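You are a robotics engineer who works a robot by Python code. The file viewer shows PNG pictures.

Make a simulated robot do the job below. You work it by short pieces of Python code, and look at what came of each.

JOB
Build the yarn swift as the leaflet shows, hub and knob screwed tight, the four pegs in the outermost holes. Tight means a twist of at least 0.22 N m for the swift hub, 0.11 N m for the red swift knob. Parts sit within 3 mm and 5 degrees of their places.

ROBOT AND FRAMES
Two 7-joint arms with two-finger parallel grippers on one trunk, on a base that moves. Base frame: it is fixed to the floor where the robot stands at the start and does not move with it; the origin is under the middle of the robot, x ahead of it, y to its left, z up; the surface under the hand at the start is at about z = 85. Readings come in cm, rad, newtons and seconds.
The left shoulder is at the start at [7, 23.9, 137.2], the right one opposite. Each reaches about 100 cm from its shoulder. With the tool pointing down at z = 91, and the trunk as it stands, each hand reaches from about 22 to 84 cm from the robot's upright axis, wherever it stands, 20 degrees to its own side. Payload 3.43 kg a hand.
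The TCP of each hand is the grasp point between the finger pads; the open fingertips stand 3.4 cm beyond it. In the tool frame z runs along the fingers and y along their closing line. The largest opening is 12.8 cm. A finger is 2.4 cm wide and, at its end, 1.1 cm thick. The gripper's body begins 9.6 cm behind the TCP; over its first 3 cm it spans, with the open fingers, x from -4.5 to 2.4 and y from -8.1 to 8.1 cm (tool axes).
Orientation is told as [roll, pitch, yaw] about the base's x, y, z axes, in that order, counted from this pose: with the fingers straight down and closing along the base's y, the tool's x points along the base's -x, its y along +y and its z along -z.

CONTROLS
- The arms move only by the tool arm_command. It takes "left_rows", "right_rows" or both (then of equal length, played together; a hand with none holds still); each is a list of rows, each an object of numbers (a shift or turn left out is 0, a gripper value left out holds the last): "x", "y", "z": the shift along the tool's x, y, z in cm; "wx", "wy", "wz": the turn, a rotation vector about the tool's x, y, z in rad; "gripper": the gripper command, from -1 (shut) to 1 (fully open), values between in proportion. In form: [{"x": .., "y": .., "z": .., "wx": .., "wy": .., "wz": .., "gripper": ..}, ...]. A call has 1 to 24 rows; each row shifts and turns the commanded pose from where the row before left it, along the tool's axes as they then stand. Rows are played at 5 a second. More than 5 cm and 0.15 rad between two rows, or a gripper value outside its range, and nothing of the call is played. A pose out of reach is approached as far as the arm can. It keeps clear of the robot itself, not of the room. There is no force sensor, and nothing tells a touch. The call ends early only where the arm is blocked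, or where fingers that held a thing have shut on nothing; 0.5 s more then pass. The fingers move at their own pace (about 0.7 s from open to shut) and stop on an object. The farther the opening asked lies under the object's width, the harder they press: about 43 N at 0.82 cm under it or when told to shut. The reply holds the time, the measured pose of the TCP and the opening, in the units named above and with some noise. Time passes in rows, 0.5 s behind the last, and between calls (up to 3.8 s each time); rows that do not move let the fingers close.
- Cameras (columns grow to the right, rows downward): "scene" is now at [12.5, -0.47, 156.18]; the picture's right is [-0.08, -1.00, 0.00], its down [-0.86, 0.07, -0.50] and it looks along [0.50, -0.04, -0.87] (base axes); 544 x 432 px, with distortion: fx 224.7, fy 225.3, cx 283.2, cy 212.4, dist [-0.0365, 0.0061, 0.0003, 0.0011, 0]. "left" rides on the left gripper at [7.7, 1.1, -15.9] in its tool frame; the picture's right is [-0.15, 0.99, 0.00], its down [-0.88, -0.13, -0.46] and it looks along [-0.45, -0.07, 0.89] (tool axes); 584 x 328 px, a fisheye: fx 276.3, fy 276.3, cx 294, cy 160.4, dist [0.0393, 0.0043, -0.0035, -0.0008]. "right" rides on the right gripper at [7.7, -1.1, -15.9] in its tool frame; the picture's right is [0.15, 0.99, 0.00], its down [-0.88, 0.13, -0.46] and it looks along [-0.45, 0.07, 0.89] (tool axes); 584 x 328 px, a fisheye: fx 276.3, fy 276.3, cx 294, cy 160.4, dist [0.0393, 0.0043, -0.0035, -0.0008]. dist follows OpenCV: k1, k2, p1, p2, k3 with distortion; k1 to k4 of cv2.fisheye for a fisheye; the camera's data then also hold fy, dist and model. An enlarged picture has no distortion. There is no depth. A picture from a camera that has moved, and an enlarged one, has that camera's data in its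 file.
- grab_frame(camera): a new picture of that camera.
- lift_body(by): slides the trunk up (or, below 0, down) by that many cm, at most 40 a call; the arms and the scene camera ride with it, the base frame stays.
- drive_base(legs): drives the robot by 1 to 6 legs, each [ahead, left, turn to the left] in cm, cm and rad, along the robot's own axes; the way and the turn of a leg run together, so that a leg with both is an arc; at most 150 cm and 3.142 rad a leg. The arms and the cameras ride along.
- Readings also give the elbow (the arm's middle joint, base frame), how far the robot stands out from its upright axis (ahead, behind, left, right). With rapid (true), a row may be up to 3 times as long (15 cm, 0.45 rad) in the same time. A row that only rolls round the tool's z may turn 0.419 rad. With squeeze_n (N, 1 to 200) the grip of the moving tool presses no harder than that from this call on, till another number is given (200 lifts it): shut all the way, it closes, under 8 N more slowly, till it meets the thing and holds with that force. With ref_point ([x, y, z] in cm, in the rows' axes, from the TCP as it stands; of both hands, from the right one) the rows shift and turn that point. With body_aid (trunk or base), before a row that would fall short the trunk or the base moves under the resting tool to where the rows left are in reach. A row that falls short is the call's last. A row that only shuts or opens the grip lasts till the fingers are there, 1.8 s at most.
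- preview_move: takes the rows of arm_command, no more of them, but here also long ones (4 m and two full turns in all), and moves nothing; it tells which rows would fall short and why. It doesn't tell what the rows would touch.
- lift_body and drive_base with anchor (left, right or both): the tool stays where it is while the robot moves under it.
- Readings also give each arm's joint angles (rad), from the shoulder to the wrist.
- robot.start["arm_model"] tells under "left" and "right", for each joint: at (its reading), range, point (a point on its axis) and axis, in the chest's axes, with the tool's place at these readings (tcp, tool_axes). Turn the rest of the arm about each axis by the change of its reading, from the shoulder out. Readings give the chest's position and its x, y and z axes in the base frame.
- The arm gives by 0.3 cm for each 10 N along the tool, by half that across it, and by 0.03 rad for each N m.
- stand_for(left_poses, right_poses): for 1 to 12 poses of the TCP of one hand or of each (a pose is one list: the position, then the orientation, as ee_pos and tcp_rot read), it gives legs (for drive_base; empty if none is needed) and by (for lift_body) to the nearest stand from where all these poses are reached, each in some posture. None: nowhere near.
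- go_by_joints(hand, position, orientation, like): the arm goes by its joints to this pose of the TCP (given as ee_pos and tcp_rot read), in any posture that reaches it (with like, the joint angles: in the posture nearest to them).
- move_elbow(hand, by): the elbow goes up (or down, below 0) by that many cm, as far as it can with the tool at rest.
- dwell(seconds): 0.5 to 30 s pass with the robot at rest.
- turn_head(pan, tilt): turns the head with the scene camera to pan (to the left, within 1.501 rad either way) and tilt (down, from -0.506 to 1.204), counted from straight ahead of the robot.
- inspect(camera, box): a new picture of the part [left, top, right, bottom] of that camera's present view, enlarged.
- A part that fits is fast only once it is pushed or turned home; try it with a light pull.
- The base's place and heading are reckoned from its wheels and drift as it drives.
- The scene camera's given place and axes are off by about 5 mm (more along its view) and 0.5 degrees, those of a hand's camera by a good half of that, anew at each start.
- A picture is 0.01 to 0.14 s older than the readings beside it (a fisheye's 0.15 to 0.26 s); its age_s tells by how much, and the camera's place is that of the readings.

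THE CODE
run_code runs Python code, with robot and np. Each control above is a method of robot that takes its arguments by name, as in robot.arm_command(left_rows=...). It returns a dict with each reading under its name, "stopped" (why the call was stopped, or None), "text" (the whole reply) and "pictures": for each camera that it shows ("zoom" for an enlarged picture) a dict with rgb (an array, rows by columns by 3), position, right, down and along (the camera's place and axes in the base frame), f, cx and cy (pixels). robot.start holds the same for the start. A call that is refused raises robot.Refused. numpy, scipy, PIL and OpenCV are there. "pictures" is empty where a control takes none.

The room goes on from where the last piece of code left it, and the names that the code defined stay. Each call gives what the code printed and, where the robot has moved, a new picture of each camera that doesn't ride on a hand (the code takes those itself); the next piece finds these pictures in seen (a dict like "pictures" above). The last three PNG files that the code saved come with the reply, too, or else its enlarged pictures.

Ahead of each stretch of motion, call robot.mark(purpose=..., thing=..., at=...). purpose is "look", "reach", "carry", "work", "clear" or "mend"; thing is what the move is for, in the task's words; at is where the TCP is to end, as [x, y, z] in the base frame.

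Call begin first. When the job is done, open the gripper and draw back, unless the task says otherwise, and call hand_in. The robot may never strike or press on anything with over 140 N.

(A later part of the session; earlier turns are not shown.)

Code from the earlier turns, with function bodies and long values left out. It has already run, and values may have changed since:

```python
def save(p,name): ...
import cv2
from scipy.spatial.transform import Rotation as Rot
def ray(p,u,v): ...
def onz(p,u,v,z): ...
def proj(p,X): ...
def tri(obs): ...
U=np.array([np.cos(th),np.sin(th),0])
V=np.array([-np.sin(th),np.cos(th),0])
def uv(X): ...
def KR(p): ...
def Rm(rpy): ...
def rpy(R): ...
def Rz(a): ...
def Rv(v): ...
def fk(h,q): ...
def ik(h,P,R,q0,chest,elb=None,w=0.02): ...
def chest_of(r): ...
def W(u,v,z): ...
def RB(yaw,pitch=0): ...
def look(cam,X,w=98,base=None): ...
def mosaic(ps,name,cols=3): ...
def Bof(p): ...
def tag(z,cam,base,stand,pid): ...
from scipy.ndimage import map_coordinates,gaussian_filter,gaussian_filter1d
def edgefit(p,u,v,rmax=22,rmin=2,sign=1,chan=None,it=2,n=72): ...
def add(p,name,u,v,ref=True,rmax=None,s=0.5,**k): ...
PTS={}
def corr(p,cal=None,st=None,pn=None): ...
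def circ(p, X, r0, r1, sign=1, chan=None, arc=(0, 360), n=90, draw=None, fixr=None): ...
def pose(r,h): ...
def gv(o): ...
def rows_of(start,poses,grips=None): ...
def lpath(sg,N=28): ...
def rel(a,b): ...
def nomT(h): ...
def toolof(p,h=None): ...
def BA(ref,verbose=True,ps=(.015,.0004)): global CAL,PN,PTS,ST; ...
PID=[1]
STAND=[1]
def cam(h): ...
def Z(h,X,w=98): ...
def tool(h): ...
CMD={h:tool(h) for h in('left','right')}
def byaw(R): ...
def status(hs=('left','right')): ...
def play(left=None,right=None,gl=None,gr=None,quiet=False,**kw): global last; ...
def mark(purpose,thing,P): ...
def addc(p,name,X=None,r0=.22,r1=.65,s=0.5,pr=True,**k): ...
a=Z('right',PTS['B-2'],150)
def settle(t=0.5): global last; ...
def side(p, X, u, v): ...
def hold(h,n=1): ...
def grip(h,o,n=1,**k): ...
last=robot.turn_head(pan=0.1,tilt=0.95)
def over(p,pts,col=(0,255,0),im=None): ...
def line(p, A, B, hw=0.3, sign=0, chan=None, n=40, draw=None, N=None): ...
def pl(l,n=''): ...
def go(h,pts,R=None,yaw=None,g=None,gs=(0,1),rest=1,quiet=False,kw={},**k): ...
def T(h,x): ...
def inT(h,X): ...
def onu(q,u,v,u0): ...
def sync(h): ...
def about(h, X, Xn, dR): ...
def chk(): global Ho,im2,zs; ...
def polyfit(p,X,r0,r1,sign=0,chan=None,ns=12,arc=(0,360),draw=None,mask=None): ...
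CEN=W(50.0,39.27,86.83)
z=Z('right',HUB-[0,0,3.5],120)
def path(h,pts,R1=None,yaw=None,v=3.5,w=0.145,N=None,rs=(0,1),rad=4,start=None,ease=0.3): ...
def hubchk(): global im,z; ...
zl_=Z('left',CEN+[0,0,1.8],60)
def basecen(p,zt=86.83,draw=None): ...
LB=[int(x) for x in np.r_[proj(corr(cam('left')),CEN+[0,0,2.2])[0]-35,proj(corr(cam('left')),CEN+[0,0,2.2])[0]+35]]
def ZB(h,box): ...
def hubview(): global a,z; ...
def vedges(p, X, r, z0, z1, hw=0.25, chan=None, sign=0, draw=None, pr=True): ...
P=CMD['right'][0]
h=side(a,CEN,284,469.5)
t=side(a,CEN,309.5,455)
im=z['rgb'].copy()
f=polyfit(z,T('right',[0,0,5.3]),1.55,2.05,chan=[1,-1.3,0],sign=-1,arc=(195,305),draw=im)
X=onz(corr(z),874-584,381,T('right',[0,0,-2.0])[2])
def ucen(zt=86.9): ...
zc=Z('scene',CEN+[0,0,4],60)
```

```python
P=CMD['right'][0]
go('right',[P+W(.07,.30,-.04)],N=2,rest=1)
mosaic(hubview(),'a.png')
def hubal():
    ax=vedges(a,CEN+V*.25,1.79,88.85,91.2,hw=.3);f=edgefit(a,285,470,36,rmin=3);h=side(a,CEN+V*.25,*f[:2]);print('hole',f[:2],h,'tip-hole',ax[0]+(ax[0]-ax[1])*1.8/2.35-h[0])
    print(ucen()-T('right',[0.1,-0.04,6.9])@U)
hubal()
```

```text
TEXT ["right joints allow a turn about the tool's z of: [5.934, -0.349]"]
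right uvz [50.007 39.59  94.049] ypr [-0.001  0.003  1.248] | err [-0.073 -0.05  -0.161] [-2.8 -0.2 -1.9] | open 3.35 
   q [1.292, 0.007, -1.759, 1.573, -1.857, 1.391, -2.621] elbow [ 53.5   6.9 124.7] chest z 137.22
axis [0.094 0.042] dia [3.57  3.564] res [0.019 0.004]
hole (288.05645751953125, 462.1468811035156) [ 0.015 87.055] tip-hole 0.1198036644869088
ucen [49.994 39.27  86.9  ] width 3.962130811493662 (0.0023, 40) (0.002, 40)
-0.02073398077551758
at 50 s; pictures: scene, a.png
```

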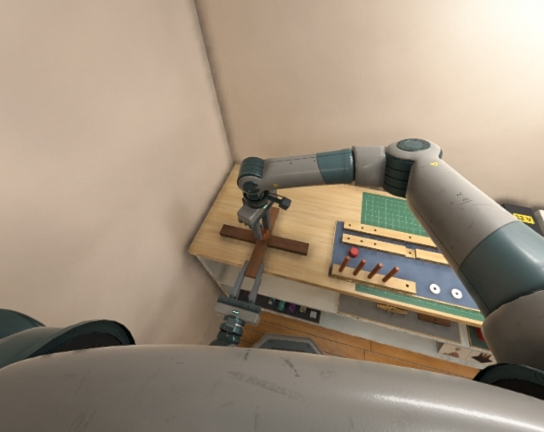

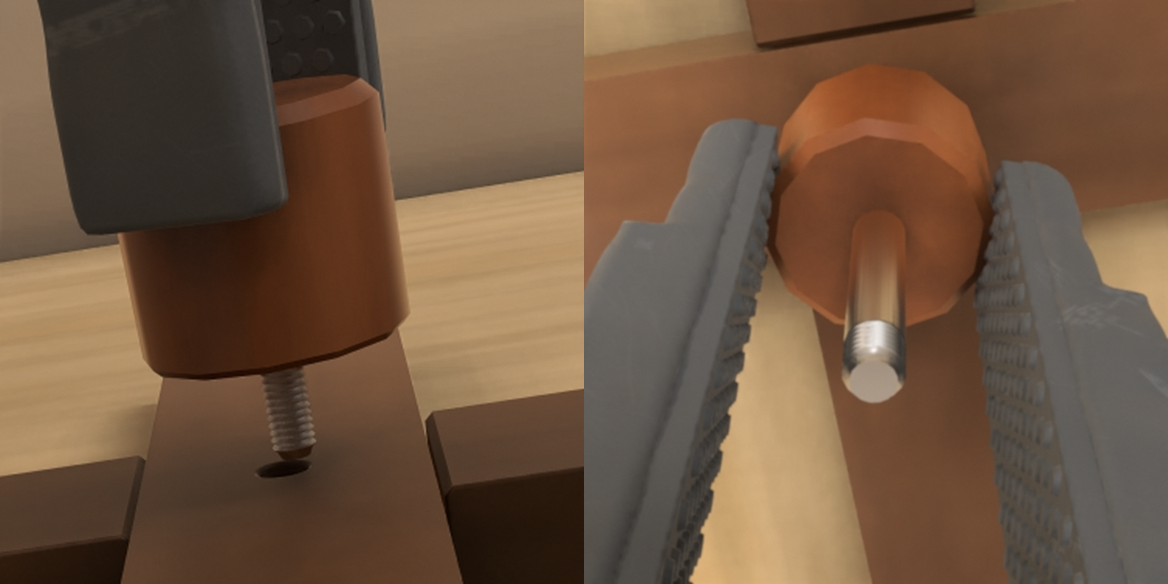

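```python
P=CMD['right'][0];R=CMD['right'][1]
mark('carry','swift hub',np.r_[CEN[:2],93])
play(right=[(P+W(0,.19,0),R),(P+W(0,.19,-.05),R),(P+W(0,.19,-.25),R),(P+W(0,.19,-.45),R),(P+W(0,.19,-.45),R)])
mosaic(hubview(),'a.png');vedges(a,CEN+V*.25,1.79,88.6,90.8,hw=.3)
```

```text
TEXT ["right joints allow a turn about the tool's z of: [6.109, -0.349]"]
right uvz [49.915 39.935 93.51 ] ypr [0.    0.004 1.25 ] | err [-0.165  0.105 -0.25 ] [-3.7  1.4 -0.1] | open 3.35 
   q [1.285, 0.0, -1.763, 1.562, -1.861, 1.388, -2.623] elbow [ 53.1   7.1 124.5] chest z 137.22
axis [-0.143 -0.239] dia [3.636 3.536] res [0.031 0.015]
at 51 s; pictures: scene, a.png
```

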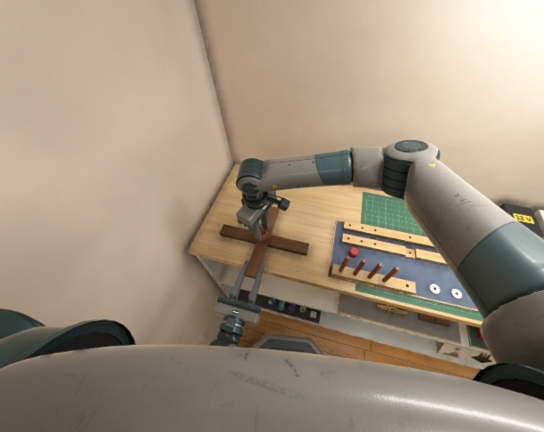

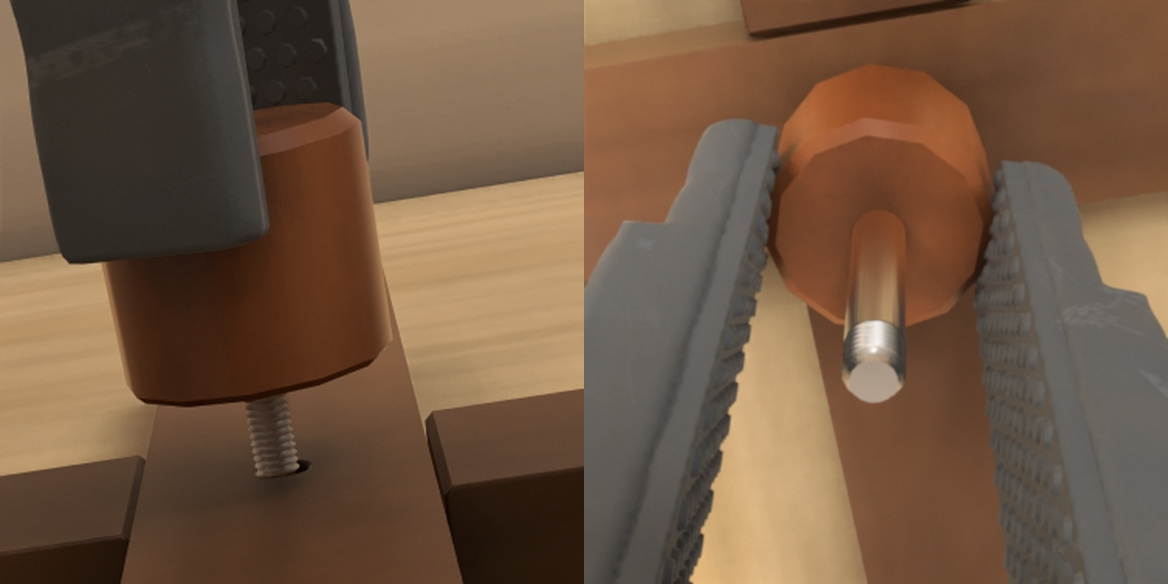

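```python
P=CMD['right'][0]
go('right',[P+W(0,-.15,-1.0)],v=0.4,rest=2)
mosaic(hubview(),'a.png');vedges(a,CEN+V*.25,1.79,87.9,89.9,hw=.3);print(side(a,CEN+V*.25,284,469.5))
```

```text
TEXT ["right joints allow a turn about the tool's z of: [6.109, -0.349]"]
right uvz [50.065 39.663 92.685] ypr [0.001 0.002 1.249] | err [-0.015 -0.017 -0.075] [-1.7  1.9 -0.9] | open 3.35 
   q [1.274, 0.002, -1.772, 1.55, -1.871, 1.374, -2.632] elbow [ 52.9   6.9 124.2] chest z 137.24
axis [-0.06  -0.104] dia [3.533 3.513] res [0.049 0.013]
[-0.078 86.868]
at 52 s; pictures: scene, a.png
```

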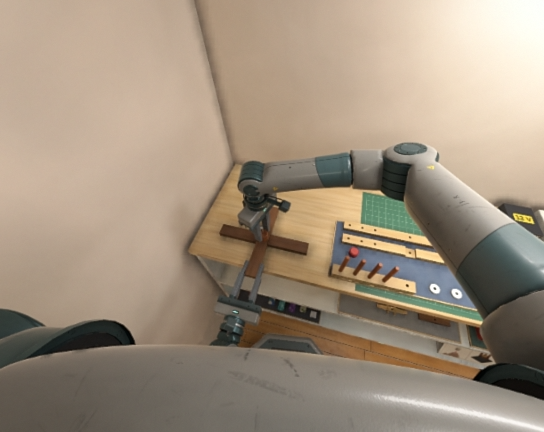

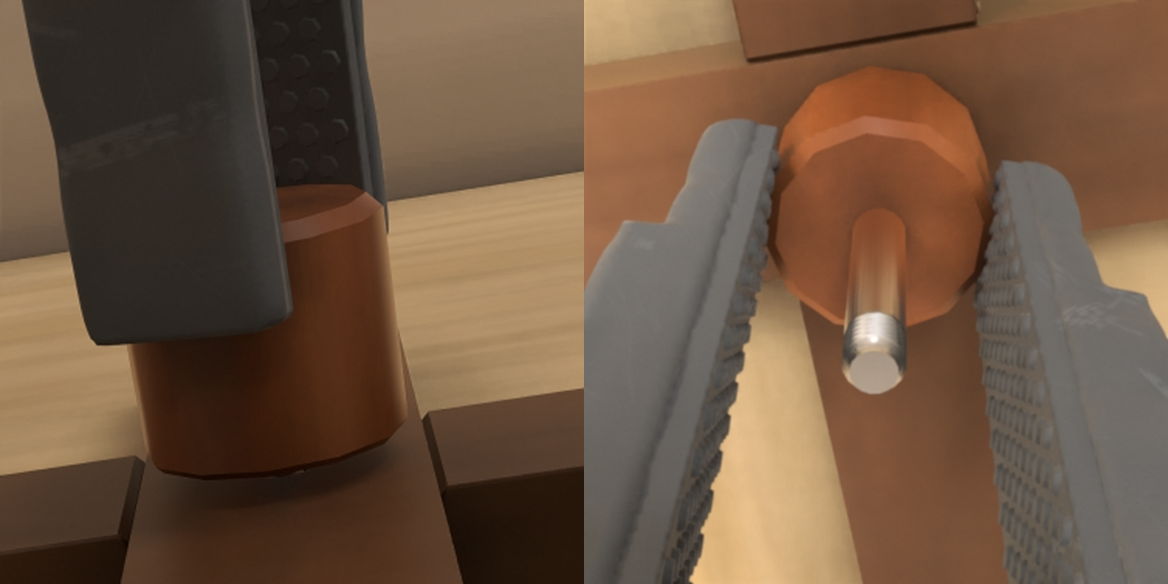

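```python
def gap():
    # height of the hub's top above the bar, from the left camera (far rim of the top face is hidden at times, so use the lower front edge)
    q=corr(a);h=onu(q,284,469.5,50.0);g=a['rgb'].astype(float).mean(2)
    zz=np.linspace(-.3,1.2,301);P=np.array([h+W(-1.66,0,x) for x in zz]);px=proj(q,P)
    pr=gaussian_filter1d(sum(map_coordinates(g,[px[:,1]-0.15*dx,px[:,0]+dx],order=1) for dx in(-45,-35,35,45)),3,order=1)
    return zz[pr.argmin()].round(3),zz[pr.argmax()].round(3)
def hubph(tz=5.3,pr=True):
    y=np.degrees(byaw(tool('right')[1])[2])
    f=polyfit(z,T('right',[0,0,tz-2.92]),1.35,1.66,sign=0,arc=(y+110,y+250))
    ph=(f[2]-np.radians(y)+np.pi/12)%(np.pi/6)-np.pi/12
    if pr: print('hub in tool',inT('right',f[0]),f[1],'phase %.3f'%ph,f[3])
print(gap());hubph()
def roll(ang,dz=0,step=0.4,rest=1,g=None,**kw):
    P,R=CMD['right'];n=int(np.ceil(abs(ang)/step-1e-9));pp=[]
    if dz: P=P-[0,0,dz];pp.append((P,R))
    pp+=[(P,R@Rv([0,0,ang*k/n])) for k in range(1,n+1)]
    pp+=pp[-1:]*rest
    play(right=pp,gr=None if g is None else [g]*len(pp),**kw)
mark('work','swift hub',CMD['right'][0]-[0,0,.3])
roll(2.8,dz=0.2,squeeze_n=15)
mosaic(hubview(),'a.png');print(gap());hubph()
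```

```text
(np.float64(0.415), np.float64(0.49))
hub in tool [ 0.075 -0.028  2.38 ] 3.061 phase 0.002 0.0021
TEXT ["right joints allow a turn about the tool's z of: [3.316, -3.142]"]
right uvz [50.017 39.635 92.658] ypr [ 0.    -0.012 -1.546] | err [-0.063 -0.045  0.098] [-12.5  -0.6   4.5] | open 3.38 
   q [1.011, 0.005, -1.433, 1.545, -2.138, 1.681, 0.024] elbow [ 48.6   5.9 114.9] chest z 137.16
(np.float64(0.365), np.float64(0.435))
hub in tool [ 0.06  -0.028  2.379] 3.068 phase 0.005 0.0012
at 55 s; pictures: scene, a.png
```

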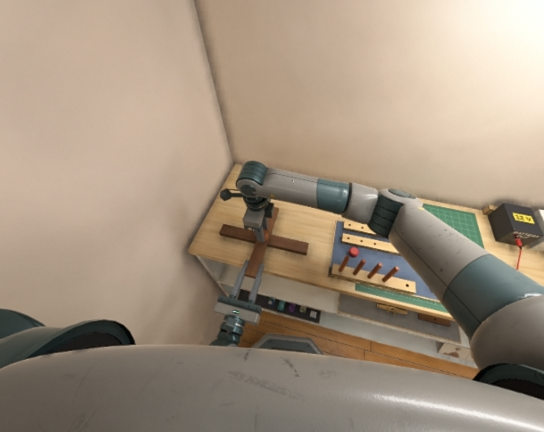

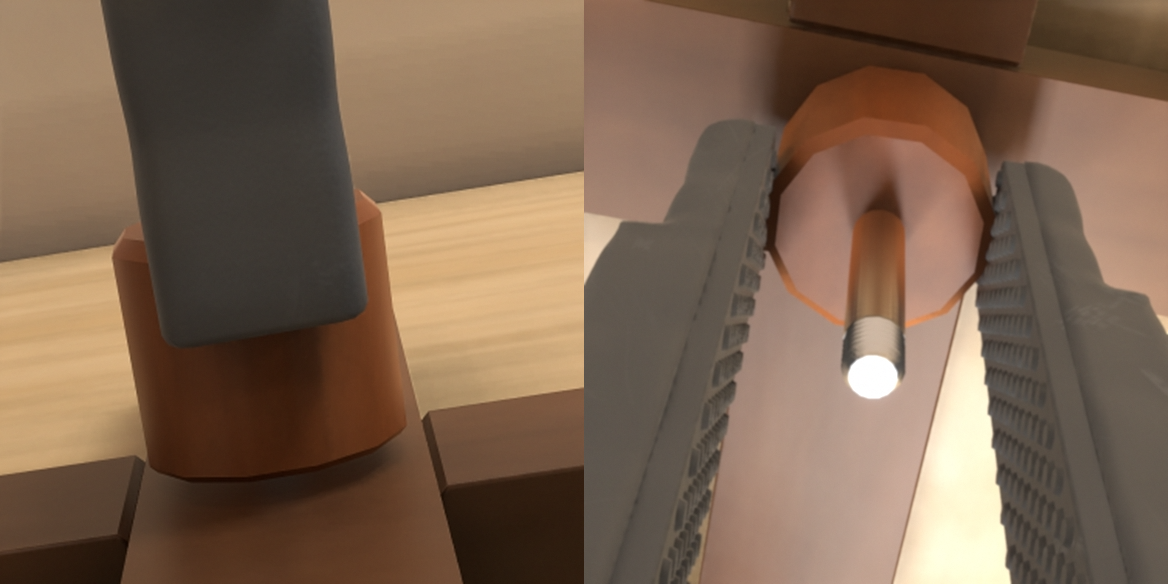

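```python
roll(2.96,dz=0.0)
mosaic(hubview(),'a.png');print(gap());hubph()
```

```text
TEXT ["right joints allow a turn about the tool's z of: [0.349, -6.109]"]
right uvz [49.932 39.61  92.612] ypr [0.001 0.005 1.781] | err [-0.148 -0.07   0.052] [-5.3  0.3  7.8] | open 3.38 
   q [0.784, -0.058, -1.138, 1.546, -2.428, 1.897, 2.787] elbow [ 43.2   7.9 108.1] chest z 137.09
(np.float64(0.025), np.float64(0.4))
hub in tool [ 0.043 -0.025  2.38 ] 3.074 phase 0.008 0.0016
at 57 s; pictures: scene, a.png
```

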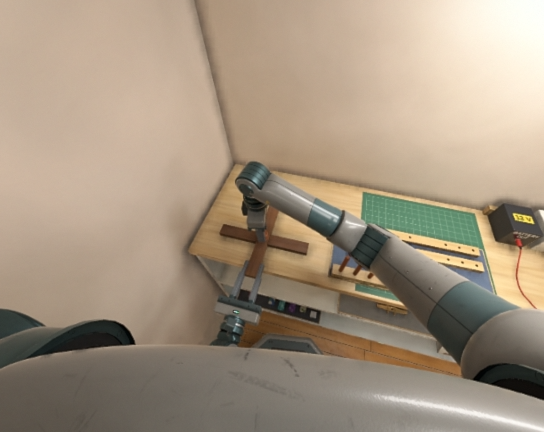

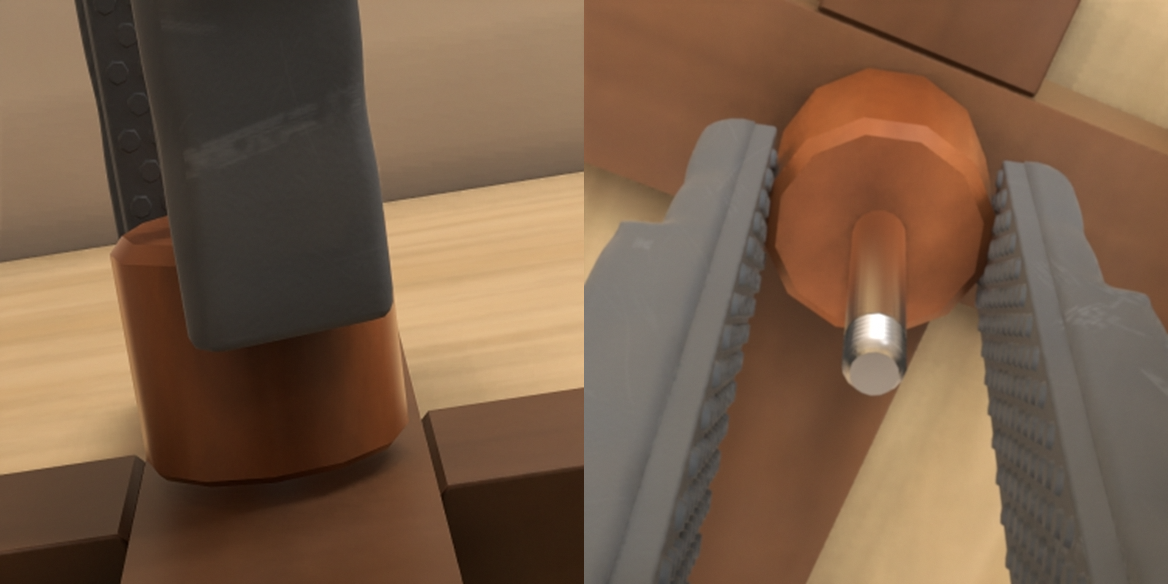

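```python
grip('right',4.8,quiet=True)
roll(-1.6,rest=0)
if last['right_elbow'][2]>108:
    roll(-4.16,rest=0,dz=1.25)
mosaic(hubview(),'a.png');print(gap());hubph(4.15)
```

```text
TEXT ["right joints allow a turn about the tool's z of: [0.349, -6.109]"]
TEXT ["right joints allow a turn about the tool's z of: [1.92, -4.538]"]
right uvz [49.983 39.675 92.315] ypr [ 0.008  0.003 -2.907] | err [-0.097 -0.005 -0.245] [-6.9 -4.9  2.9] | open 4.8 
   q [1.033, 0.01, -1.473, 1.55, -2.117, 1.644, 1.41] elbow [ 49.4   5.9 115.4] chest z 137.08
TEXT ["right joints allow a turn about the tool's z of: [6.109, -0.349]"]
right uvz [50.008 39.675 91.059] ypr [0.    0.003 1.246] | err [-0.072 -0.005 -0.251] [-2.6  1.3 -3.8] | open 4.8 
   q [1.368, -0.037, -1.943, 1.527, -1.772, 1.208, -2.597] elbow [ 53.6   8.4 127.6] chest z 137.08
(np.float64(0.03), np.float64(0.41))
hub in tool [-0.229  0.001  1.229] 3.142 phase 0.038 0.0024
at 62 s; pictures: scene, a.png
```

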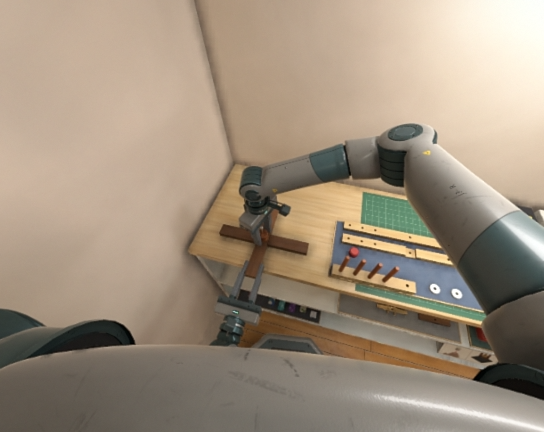

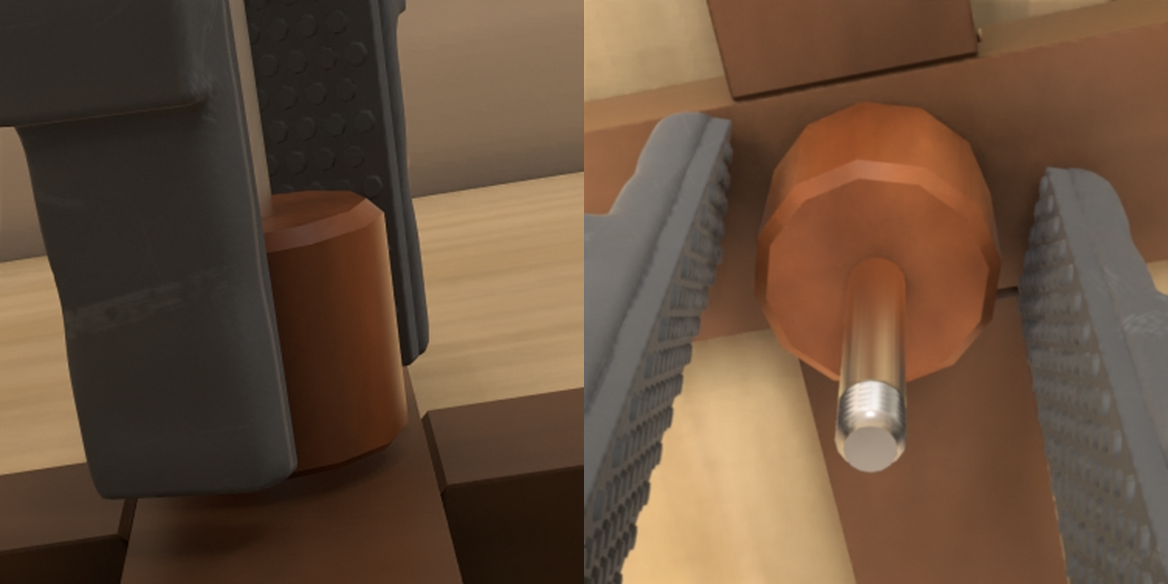

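```python
def stroke(ang=5.76,rew=None,op=4.8,dz=0.08,sq=15,rest=1):
    P,R=CMD['right']
    if rew:
        n=int(np.ceil(rew/0.415));play(right=[(P,R)]+[(P,R@Rv([0,0,-rew*k/n])) for k in range(1,n+1)],gr=[op]+[None]*n,quiet=True)
        P,R=CMD['right']
    n=int(np.ceil(ang/0.415));P2=P-[0,0,dz]
    pp=[(P,R),(P2,R)]+[(P2,R@Rv([0,0,ang*k/n])) for k in range(1,n+1)];pp+=pp[-1:]*rest
    play(right=pp,gr=[0]+[None]*(len(pp)-1),squeeze_n=sq)
stroke()
mosaic(hubview(),'a.png');print(gap());hubph(3.87)
```

```text
TEXT ["right joints allow a turn about the tool's z of: [0.524, -6.109]"]
right uvz [50.05  39.607 90.958] ypr [0.001 0.    1.775] | err [-0.03  -0.073 -0.272] [-0.8  1.3  2.1] | open 3.42 
   q [0.812, -0.033, -1.21, 1.525, -2.379, 1.82, 2.826] elbow [ 44.    6.9 108.7] chest z 137.23
(np.float64(0.235), np.float64(0.385))
hub in tool [-0.049 -0.02   0.95 ] 3.089 phase 0.011 0.0015
at 67 s; pictures: scene, a.png
```

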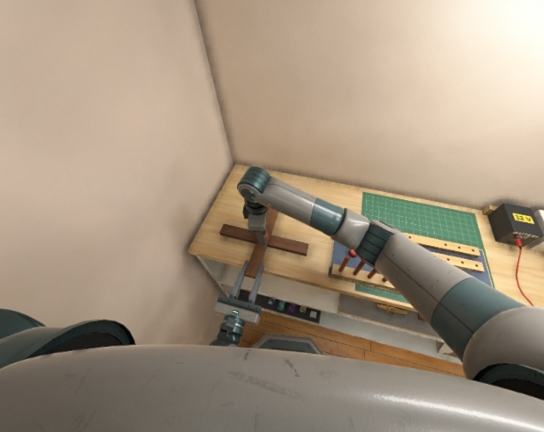

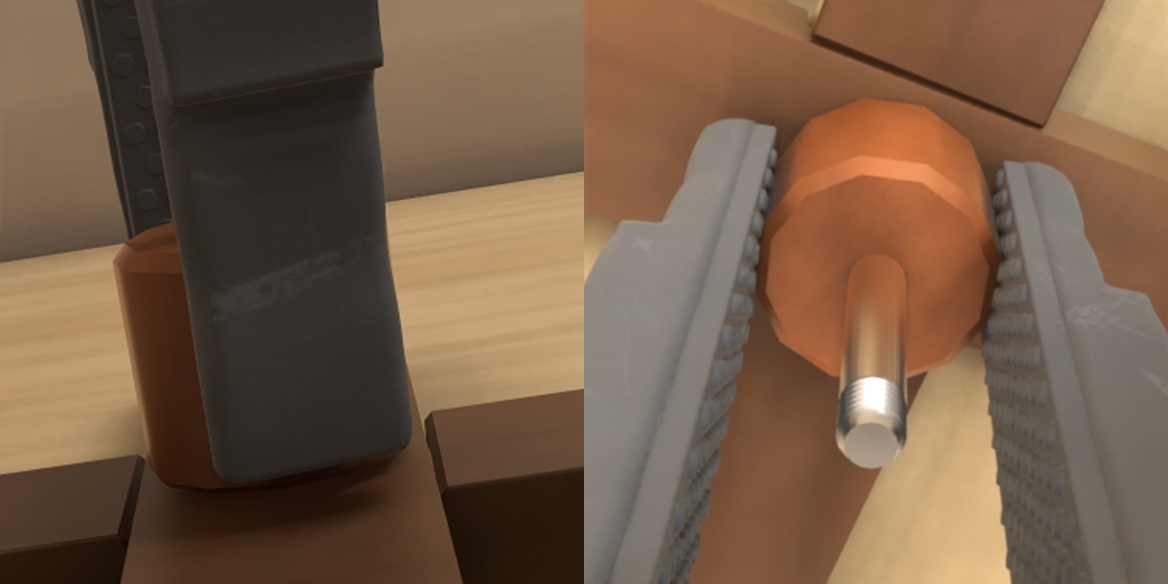

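```python
h=side(a,CEN+V*.25,284,469.5);print(side(a,CEN+V*.25,114,262)-h,side(a,CEN+V*.25,150,468)-h,side(a,CEN+V*.25,127,243)-h)
a_prev=a
stroke(rew=5.76)
mosaic(hubview(),'a.png');print(gap());hubph(3.87)
```

```text
[-1.781  2.995] [-1.795  0.303] [-1.572  3.199]
TEXT ["right joints allow a turn about the tool's z of: [6.109, -0.349]"]
TEXT ["right joints allow a turn about the tool's z of: [0.524, -6.109]"]
right uvz [50.018 39.611 90.959] ypr [0.002 0.001 1.774] | err [-0.062 -0.069 -0.191] [-1.   2.1  0.5] | open 3.43 
   q [0.819, -0.03, -1.22, 1.527, -2.368, 1.813, 2.833] elbow [ 44.    6.6 108.8] chest z 137.09
(np.float64(-0.265), np.float64(0.325))
hub in tool [-0.051 -0.022  0.95 ] 3.083 phase 0.008 0.0015
at 76 s; pictures: scene, a.png
```

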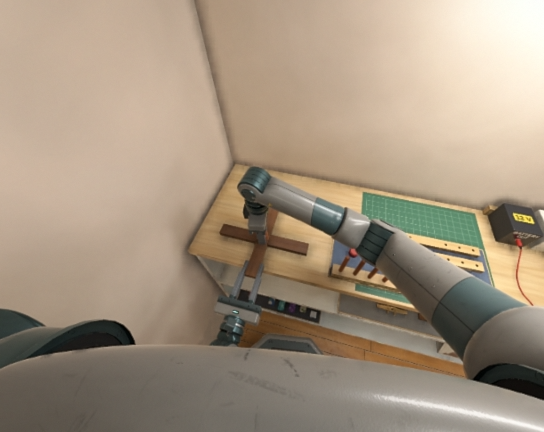

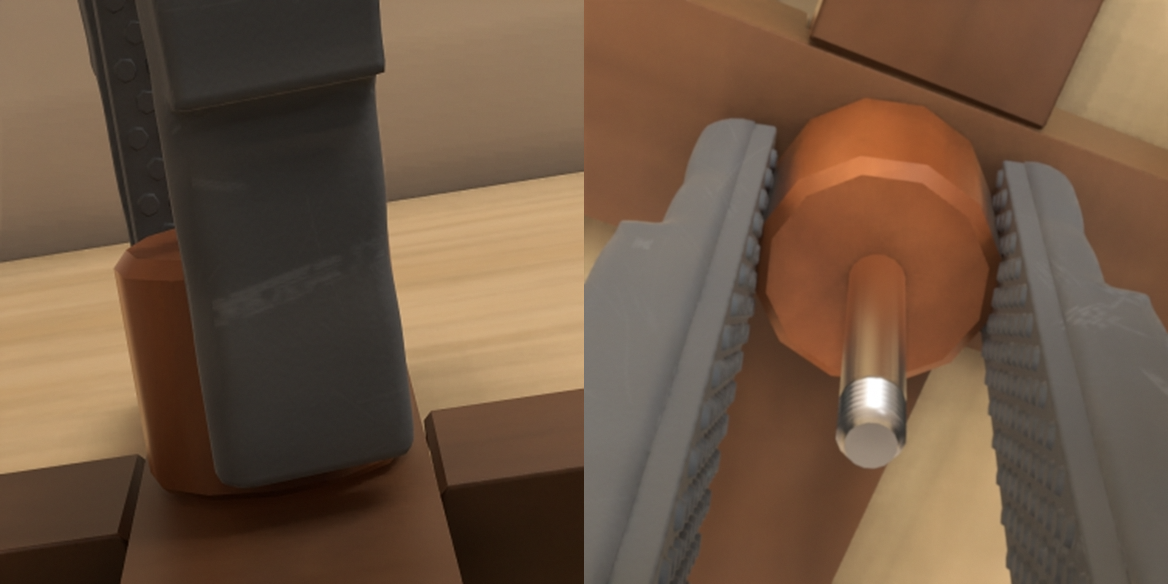

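```python
def shift(p0,p1,box):
    x0,y0,x1,y1=box;g0=p0['rgb'].astype('float32');g1=p1['rgb'].astype('float32');m=14
    r=cv2.matchTemplate(g1[y0-m:y1+m,x0-m:x1+m],g0[y0:y1,x0:x1],cv2.TM_CCOEFF_NORMED);r=cv2.resize(r,None,fx=10,fy=10,interpolation=cv2.INTER_CUBIC)
    j,i=np.unravel_index(r.argmax(),r.shape);return round((i+.5)/10-.5-m,1),round((j+.5)/10-.5-m,1),round(float(r.max()),3)
print(shift(a_prev,a,(100,228,150,290)));a_prev=a
stroke(rew=5.76)
mosaic(hubview(),'a.png');print(shift(a_prev,a,(100,228,150,290)));hubph(3.87)
```

```text
(np.float64(1.3), np.float64(0.4), 0.95)
TEXT ["right joints allow a turn about the tool's z of: [6.283, -0.349]"]
TEXT ["right joints allow a turn about the tool's z of: [0.524, -6.109]"]
right uvz [49.915 39.725 90.866] ypr [0.001 0.005 1.773] | err [-0.165  0.045 -0.204] [-4.7 -0.  -0.2] | open 3.4 
   q [0.831, -0.03, -1.236, 1.522, -2.354, 1.806, 2.845] elbow [ 44.3   6.7 109.1] chest z 137.04
(np.float64(2.6), np.float64(0.3), 0.944)
hub in tool [-0.074 -0.021  0.95 ] 3.083 phase 0.010 0.0015
at 84 s; pictures: scene, a.png
```

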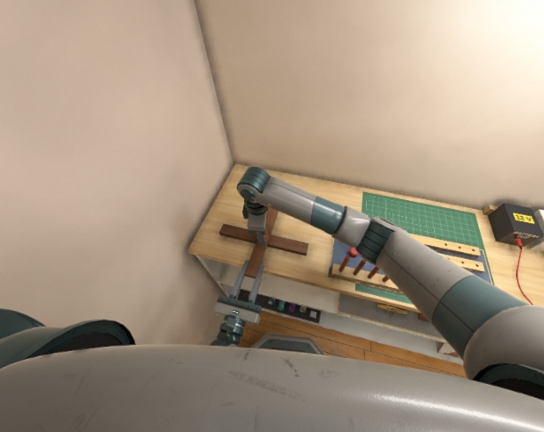

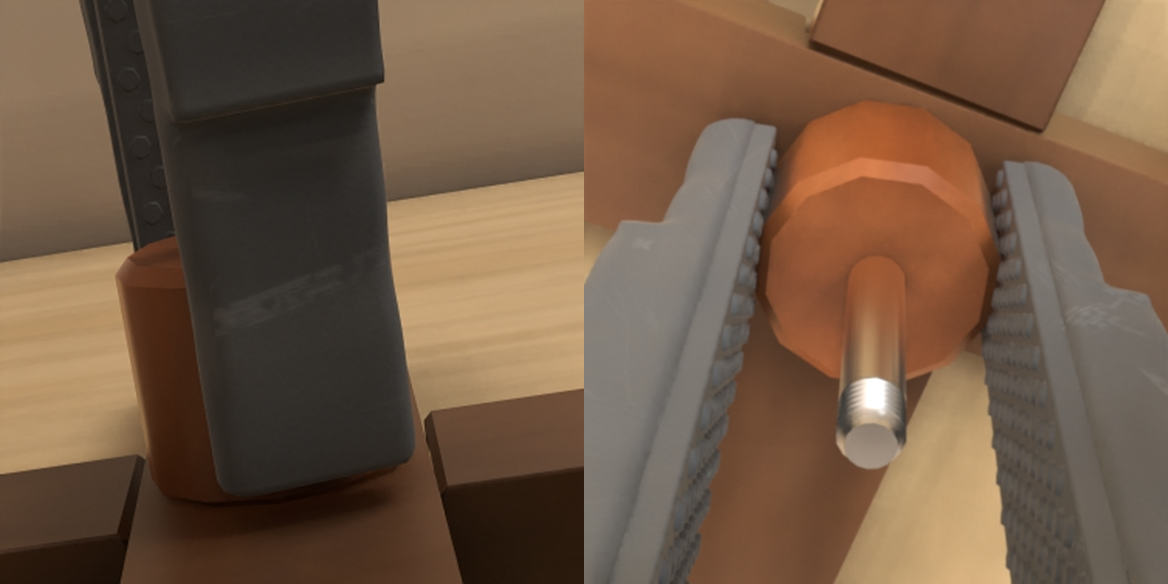

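```python
h=side(a,CEN+V*.25,284,469.5);print(side(a,CEN+V*.25,117,277)-h,side(a,CEN+V*.25,130,257)-h)
zz=Z('left',CEN+W(0,1.5,.3),25);z3=Z('left',CEN+W(0,1.5,3),25);zc=Z('scene',CEN+[0,0,1],45)
mosaic([zz,z3,zc],'a.png')
```

```text
[-1.766  2.798] [-1.555  3.015]
at 84 s; pictures: a.png
```

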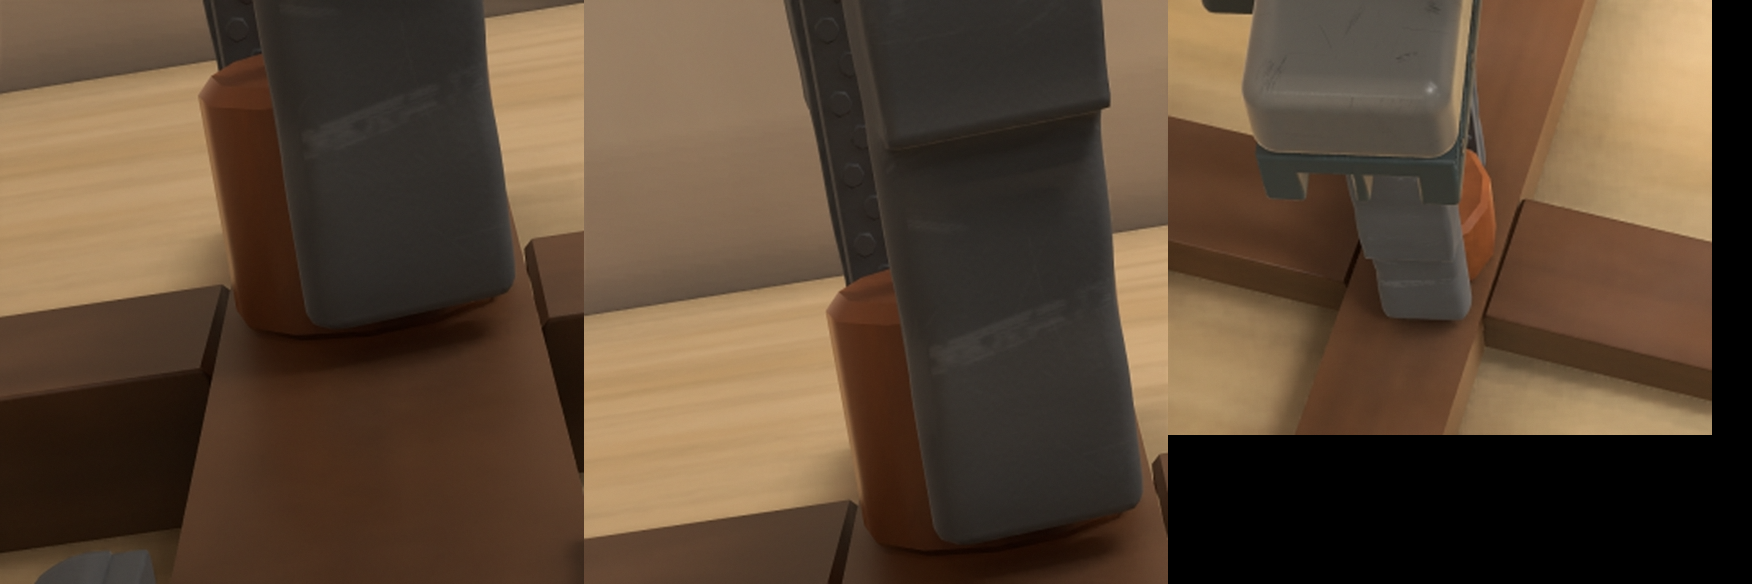

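```python
def hubph(tz=3.87,pr=True):
    y=np.degrees(byaw(tool('right')[1])[2])
    f=polyfit(z,T('right',[0,0,tz-2.92]),1.35,1.66,sign=0,arc=(y+110,y+250))
    ph=(f[2]-np.radians(y)+np.pi/12)%(np.pi/6)-np.pi/12
    if pr: print('hub in tool',inT('right',f[0]),f[1],'phase %.3f'%ph,f[3])
    return ph
def yawerr(h='right'): return Rot.from_matrix(tool(h)[1]@CMD[h][1].T).as_rotvec()[2]
def basepx():
    p=ZB('left',[250,60,348,158]);g=p['rgb'].astype('float32').mean(2);return g
ref=basepx()
stroke(ang=0.8,rew=4.19,dz=0.0)
for k in range(8):
    hubview();ph=hubph();print('yawerr %.4f left %.4f'%(yawerr(),yawerr('left')),last['right_opening'])
    if abs(ph-0.01)>0.03 or yawerr()>0.01: break
    roll(0.4,quiet=True,rest=0)
print(k,byaw(CMD['right'][1]));mosaic([a,z],'a.png')
```

```text
TEXT ["right joints allow a turn about the tool's z of: [4.712, -1.92]"]
TEXT ["right joints allow a turn about the tool's z of: [3.84, -2.793]"]
right uvz [49.959 39.691 90.875] ypr [-0.002 -0.007 -1.121] | err [-0.121  0.011 -0.195] [-7.5 -1.4 -1.4] | open 3.4 
   q [1.23, -0.002, -1.763, 1.524, -1.909, 1.381, -0.278] elbow [ 52.5   6.6 121.9] chest z 137.04
hub in tool [-0.034 -0.032  0.95 ] 3.083 phase 0.015 0.0016
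yawerr -0.0014 left 0.0029 3.4
TEXT ["right joints allow a turn about the tool's z of: [3.491, -3.142]"]
hub in tool [-0.035 -0.029  0.95 ] 3.079 phase 0.012 0.0018
yawerr 0.0012 left 0.0038 3.4
TEXT ["right joints allow a turn about the tool's z of: [2.967, -3.491]"]
hub in tool [-0.036 -0.027  0.95 ] 3.084 phase 0.008 0.0012
yawerr -0.0016 left 0.0021 3.4
TEXT ["right joints allow a turn about the tool's z of: [2.618, -3.84]"]
hub in tool [-0.03  -0.022  0.95 ] 3.079 phase 0.012 0.0035
yawerr 0.0055 left -0.0000 3.4
TEXT ["right joints allow a turn about the tool's z of: [2.269, -4.363]"]
hub in tool [-0.028 -0.02   0.95 ] 3.078 phase 0.012 0.0016
yawerr 0.0062 left -0.0015 3.4
TEXT ["right joints allow a turn about the tool's z of: [1.92, -4.712]"]
hub in tool [-0.024 -0.02   0.95 ] 3.08 phase 0.016 0.0022
yawerr 0.0029 left -0.0023 3.4
TEXT ["right joints allow a turn about the tool's z of: [1.396, -5.061]"]
hub in tool [-0.024 -0.021  0.95 ] 3.075 phase 0.025 0.0018
yawerr 0.0060 left -0.0025 3.41
TEXT ["right joints allow a turn about the tool's z of: [1.047, -5.585]"]
hub in tool [-0.007 -0.028  0.95 ] 3.073 phase 0.054 0.0014
yawerr 0.0128 left -0.0020 3.42
7 [0.    0.    2.363]
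at 96 s; pictures: scene, a.png
```

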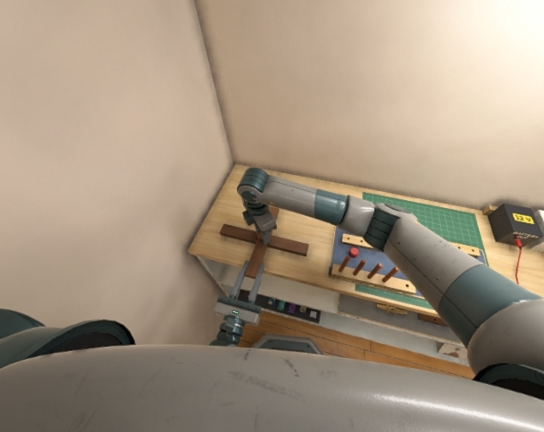

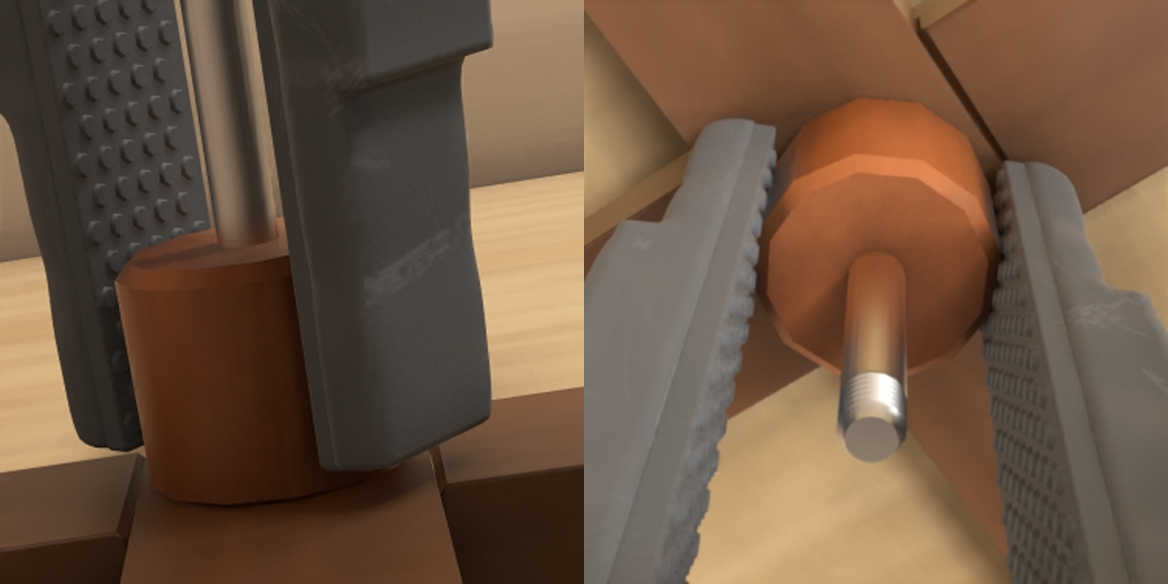

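```python
for k in range(3):
    roll(0.2,step=0.1,quiet=True,rest=1)
    hubview();ph=hubph();print('yawerr %.4f left %.4f'%(yawerr(),yawerr('left')),last['right_opening'],last['right_tcp_rot'],rpy(CMD['right'][1]))
    if abs(ph-0.01)>0.12 or yawerr()>0.017: break
mosaic([a,z],'a.png')
```

```text
TEXT ["right joints allow a turn about the tool's z of: [0.873, -5.76]"]
hub in tool [ 0.018 -0.029  0.95 ] 3.075 phase 0.096 0.0014
yawerr 0.0108 left -0.0047 3.44 [0.004, 0.009, 1.948] [0.    0.    1.936]
TEXT ["right joints allow a turn about the tool's z of: [0.698, -5.934]"]
hub in tool [ 0.066 -0.026  0.95 ] 3.073 phase -0.243 0.0017
yawerr 0.0070 left -0.0065 3.47 [0.0, 0.007, 1.743] [0.    0.    1.736]
at 98 s; pictures: scene, a.png
```

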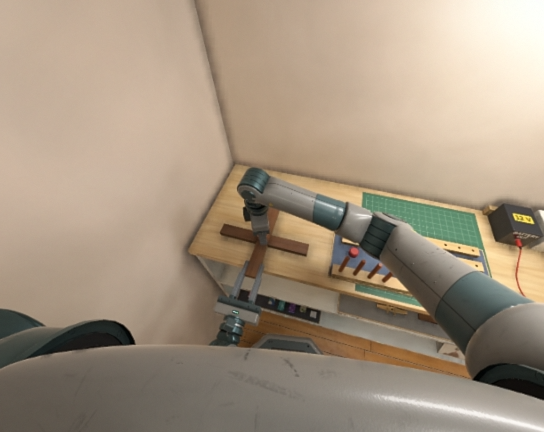

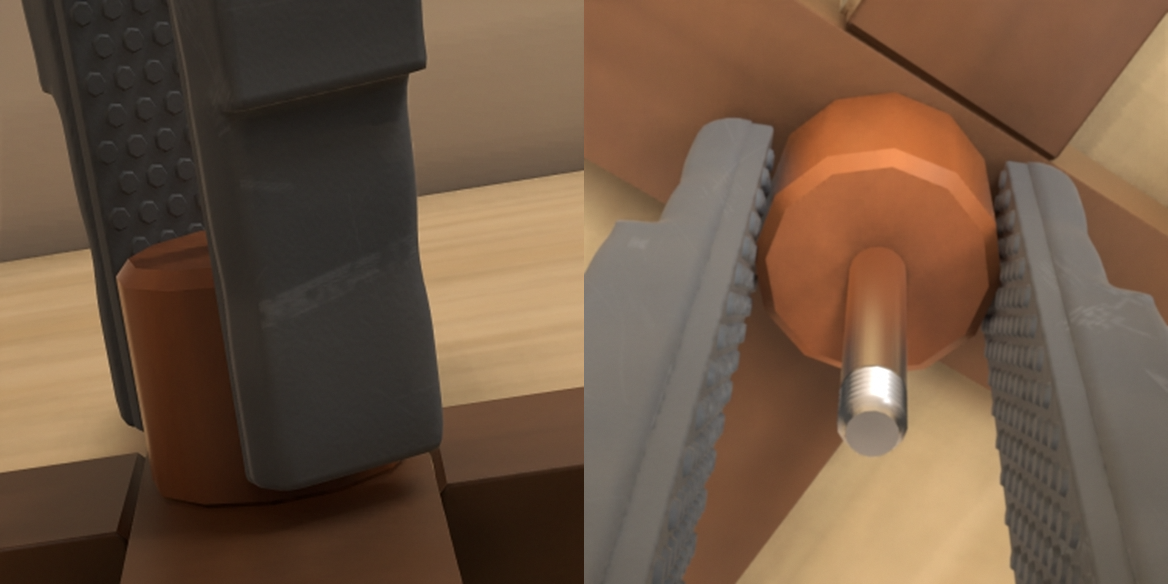

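```python
for k in range(2):
    roll(0.25,step=0.125,quiet=True,rest=1,squeeze_n=24,dz=1e-4)
    hubview();ph=hubph();print('yawerr %.4f left %.4f'%(yawerr(),yawerr('left')),last['right_opening'],last['right_tcp_rot'],rpy(CMD['right'][1]))
    if yawerr()>0.014: break
mosaic([a,z],'a.png')
```

```text
TEXT ["right joints allow a turn about the tool's z of: [0.349, -6.109]"]
hub in tool [ 0.097 -0.026  0.951] 3.075 phase -0.151 0.0035
yawerr 0.0058 left -0.0090 3.47 [0.001, 0.011, 1.493] [0.    0.    1.486]
TEXT ["right joints allow a turn about the tool's z of: [0.175, -6.283]"]
hub in tool [ 0.097 -0.026  0.951] 3.09 phase 0.019 0.004
yawerr 0.0118 left -0.0082 3.38 [-0.001, 0.007, 1.249] [0.    0.    1.236]
at 100 s; pictures: scene, a.png
```

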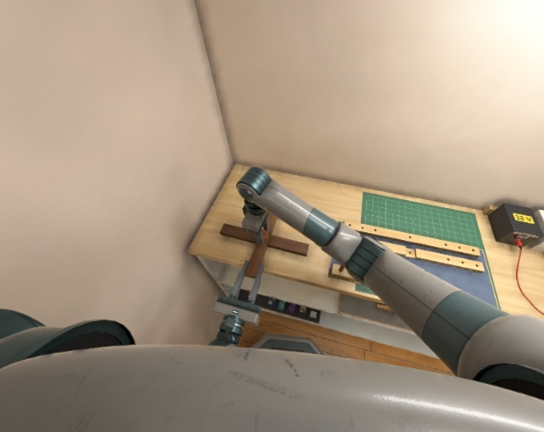

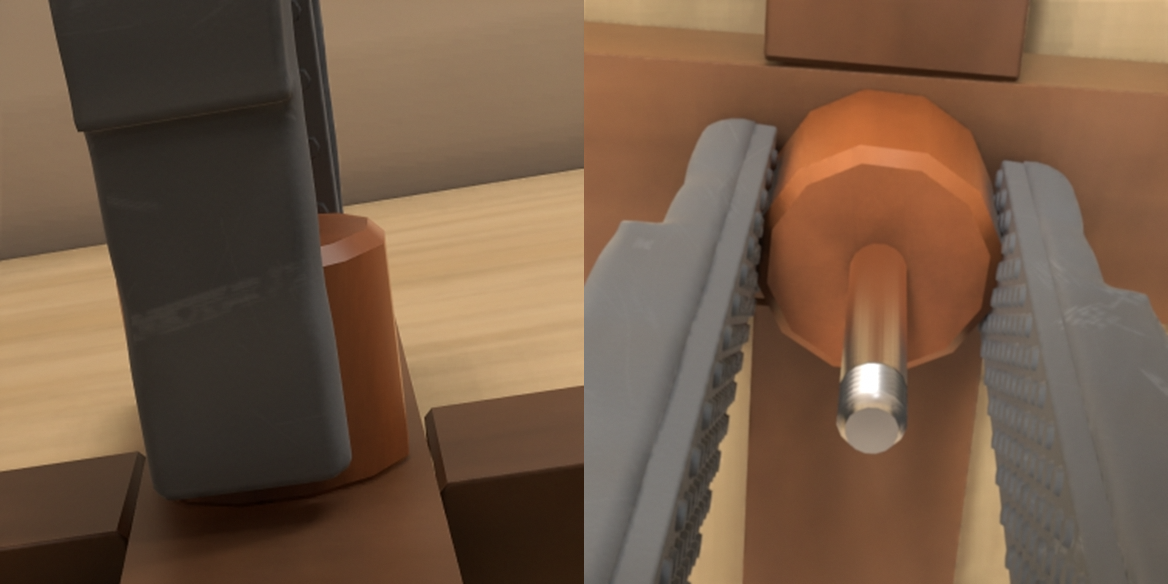

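```python
y0=(yawerr(),yawerr('left'))
mark('clear','swift hub',CMD['right'][0]+[0,0,9])
grip('right',4.6,n=2,squeeze_n=40)
print('spring back',y0[0]-yawerr(),y0[1]-yawerr('left'))
SITE_CMD=CMD['right'][0].copy()
W1=PTS['w1'].copy()
mark('reach','first washer',np.r_[W1[:2],89.2])
P=CMD['right'][0];yw=(-np.pi)-(byaw(CMD['right'][1])[2]-2*np.pi);print(yw)
go('right',[P+[0,0,12.5],W(52,10,104),W(50,-10,103),np.r_[W1[:2],97],np.r_[W1[:2],91.6]],RB(-np.pi),yaw=yw,v=4.8,rad=4,rs=(0,.8),rest=3)
zs=[Z('right',W1,130),Z('scene',W1,60),Z('left',CEN+[0,0,4],98),Z('scene',CEN+[0,0,4],50)]
mosaic(zs,'a.png',2)
```

```text
TEXT ["right joints allow a turn about the tool's z of: [0.175, -6.283]"]
right uvz [49.926 39.757 90.845] ypr [-0.001  0.006  1.465] | err [-0.154  0.077 -0.224] [-5.8 -0.2  2.1] | open 4.6 
   q [0.698, -0.091, -1.056, 1.52, -2.552, 1.922, 3.007] elbow [ 40.4   8.7 105.7] chest z 137.1
spring back 0.009672341159619855 -0.005655841532001861
1.6784073464102045
TEXT ["right joints allow a turn about the tool's z of: [1.92, -4.014]"]
right uvz [ 46.087 -17.35   91.538] ypr [ 0.006 -0.     3.138] | err [-0.076 -0.033 -0.062] [-5.5  0.2 -3.8] | open 4.6 
   q [0.846, 1.374, -1.464, 2.176, -2.063, 1.173, 1.052] elbow [ 28.1 -41.8 129.8] chest z 137.27
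at 107 s; pictures: scene, a.png
```

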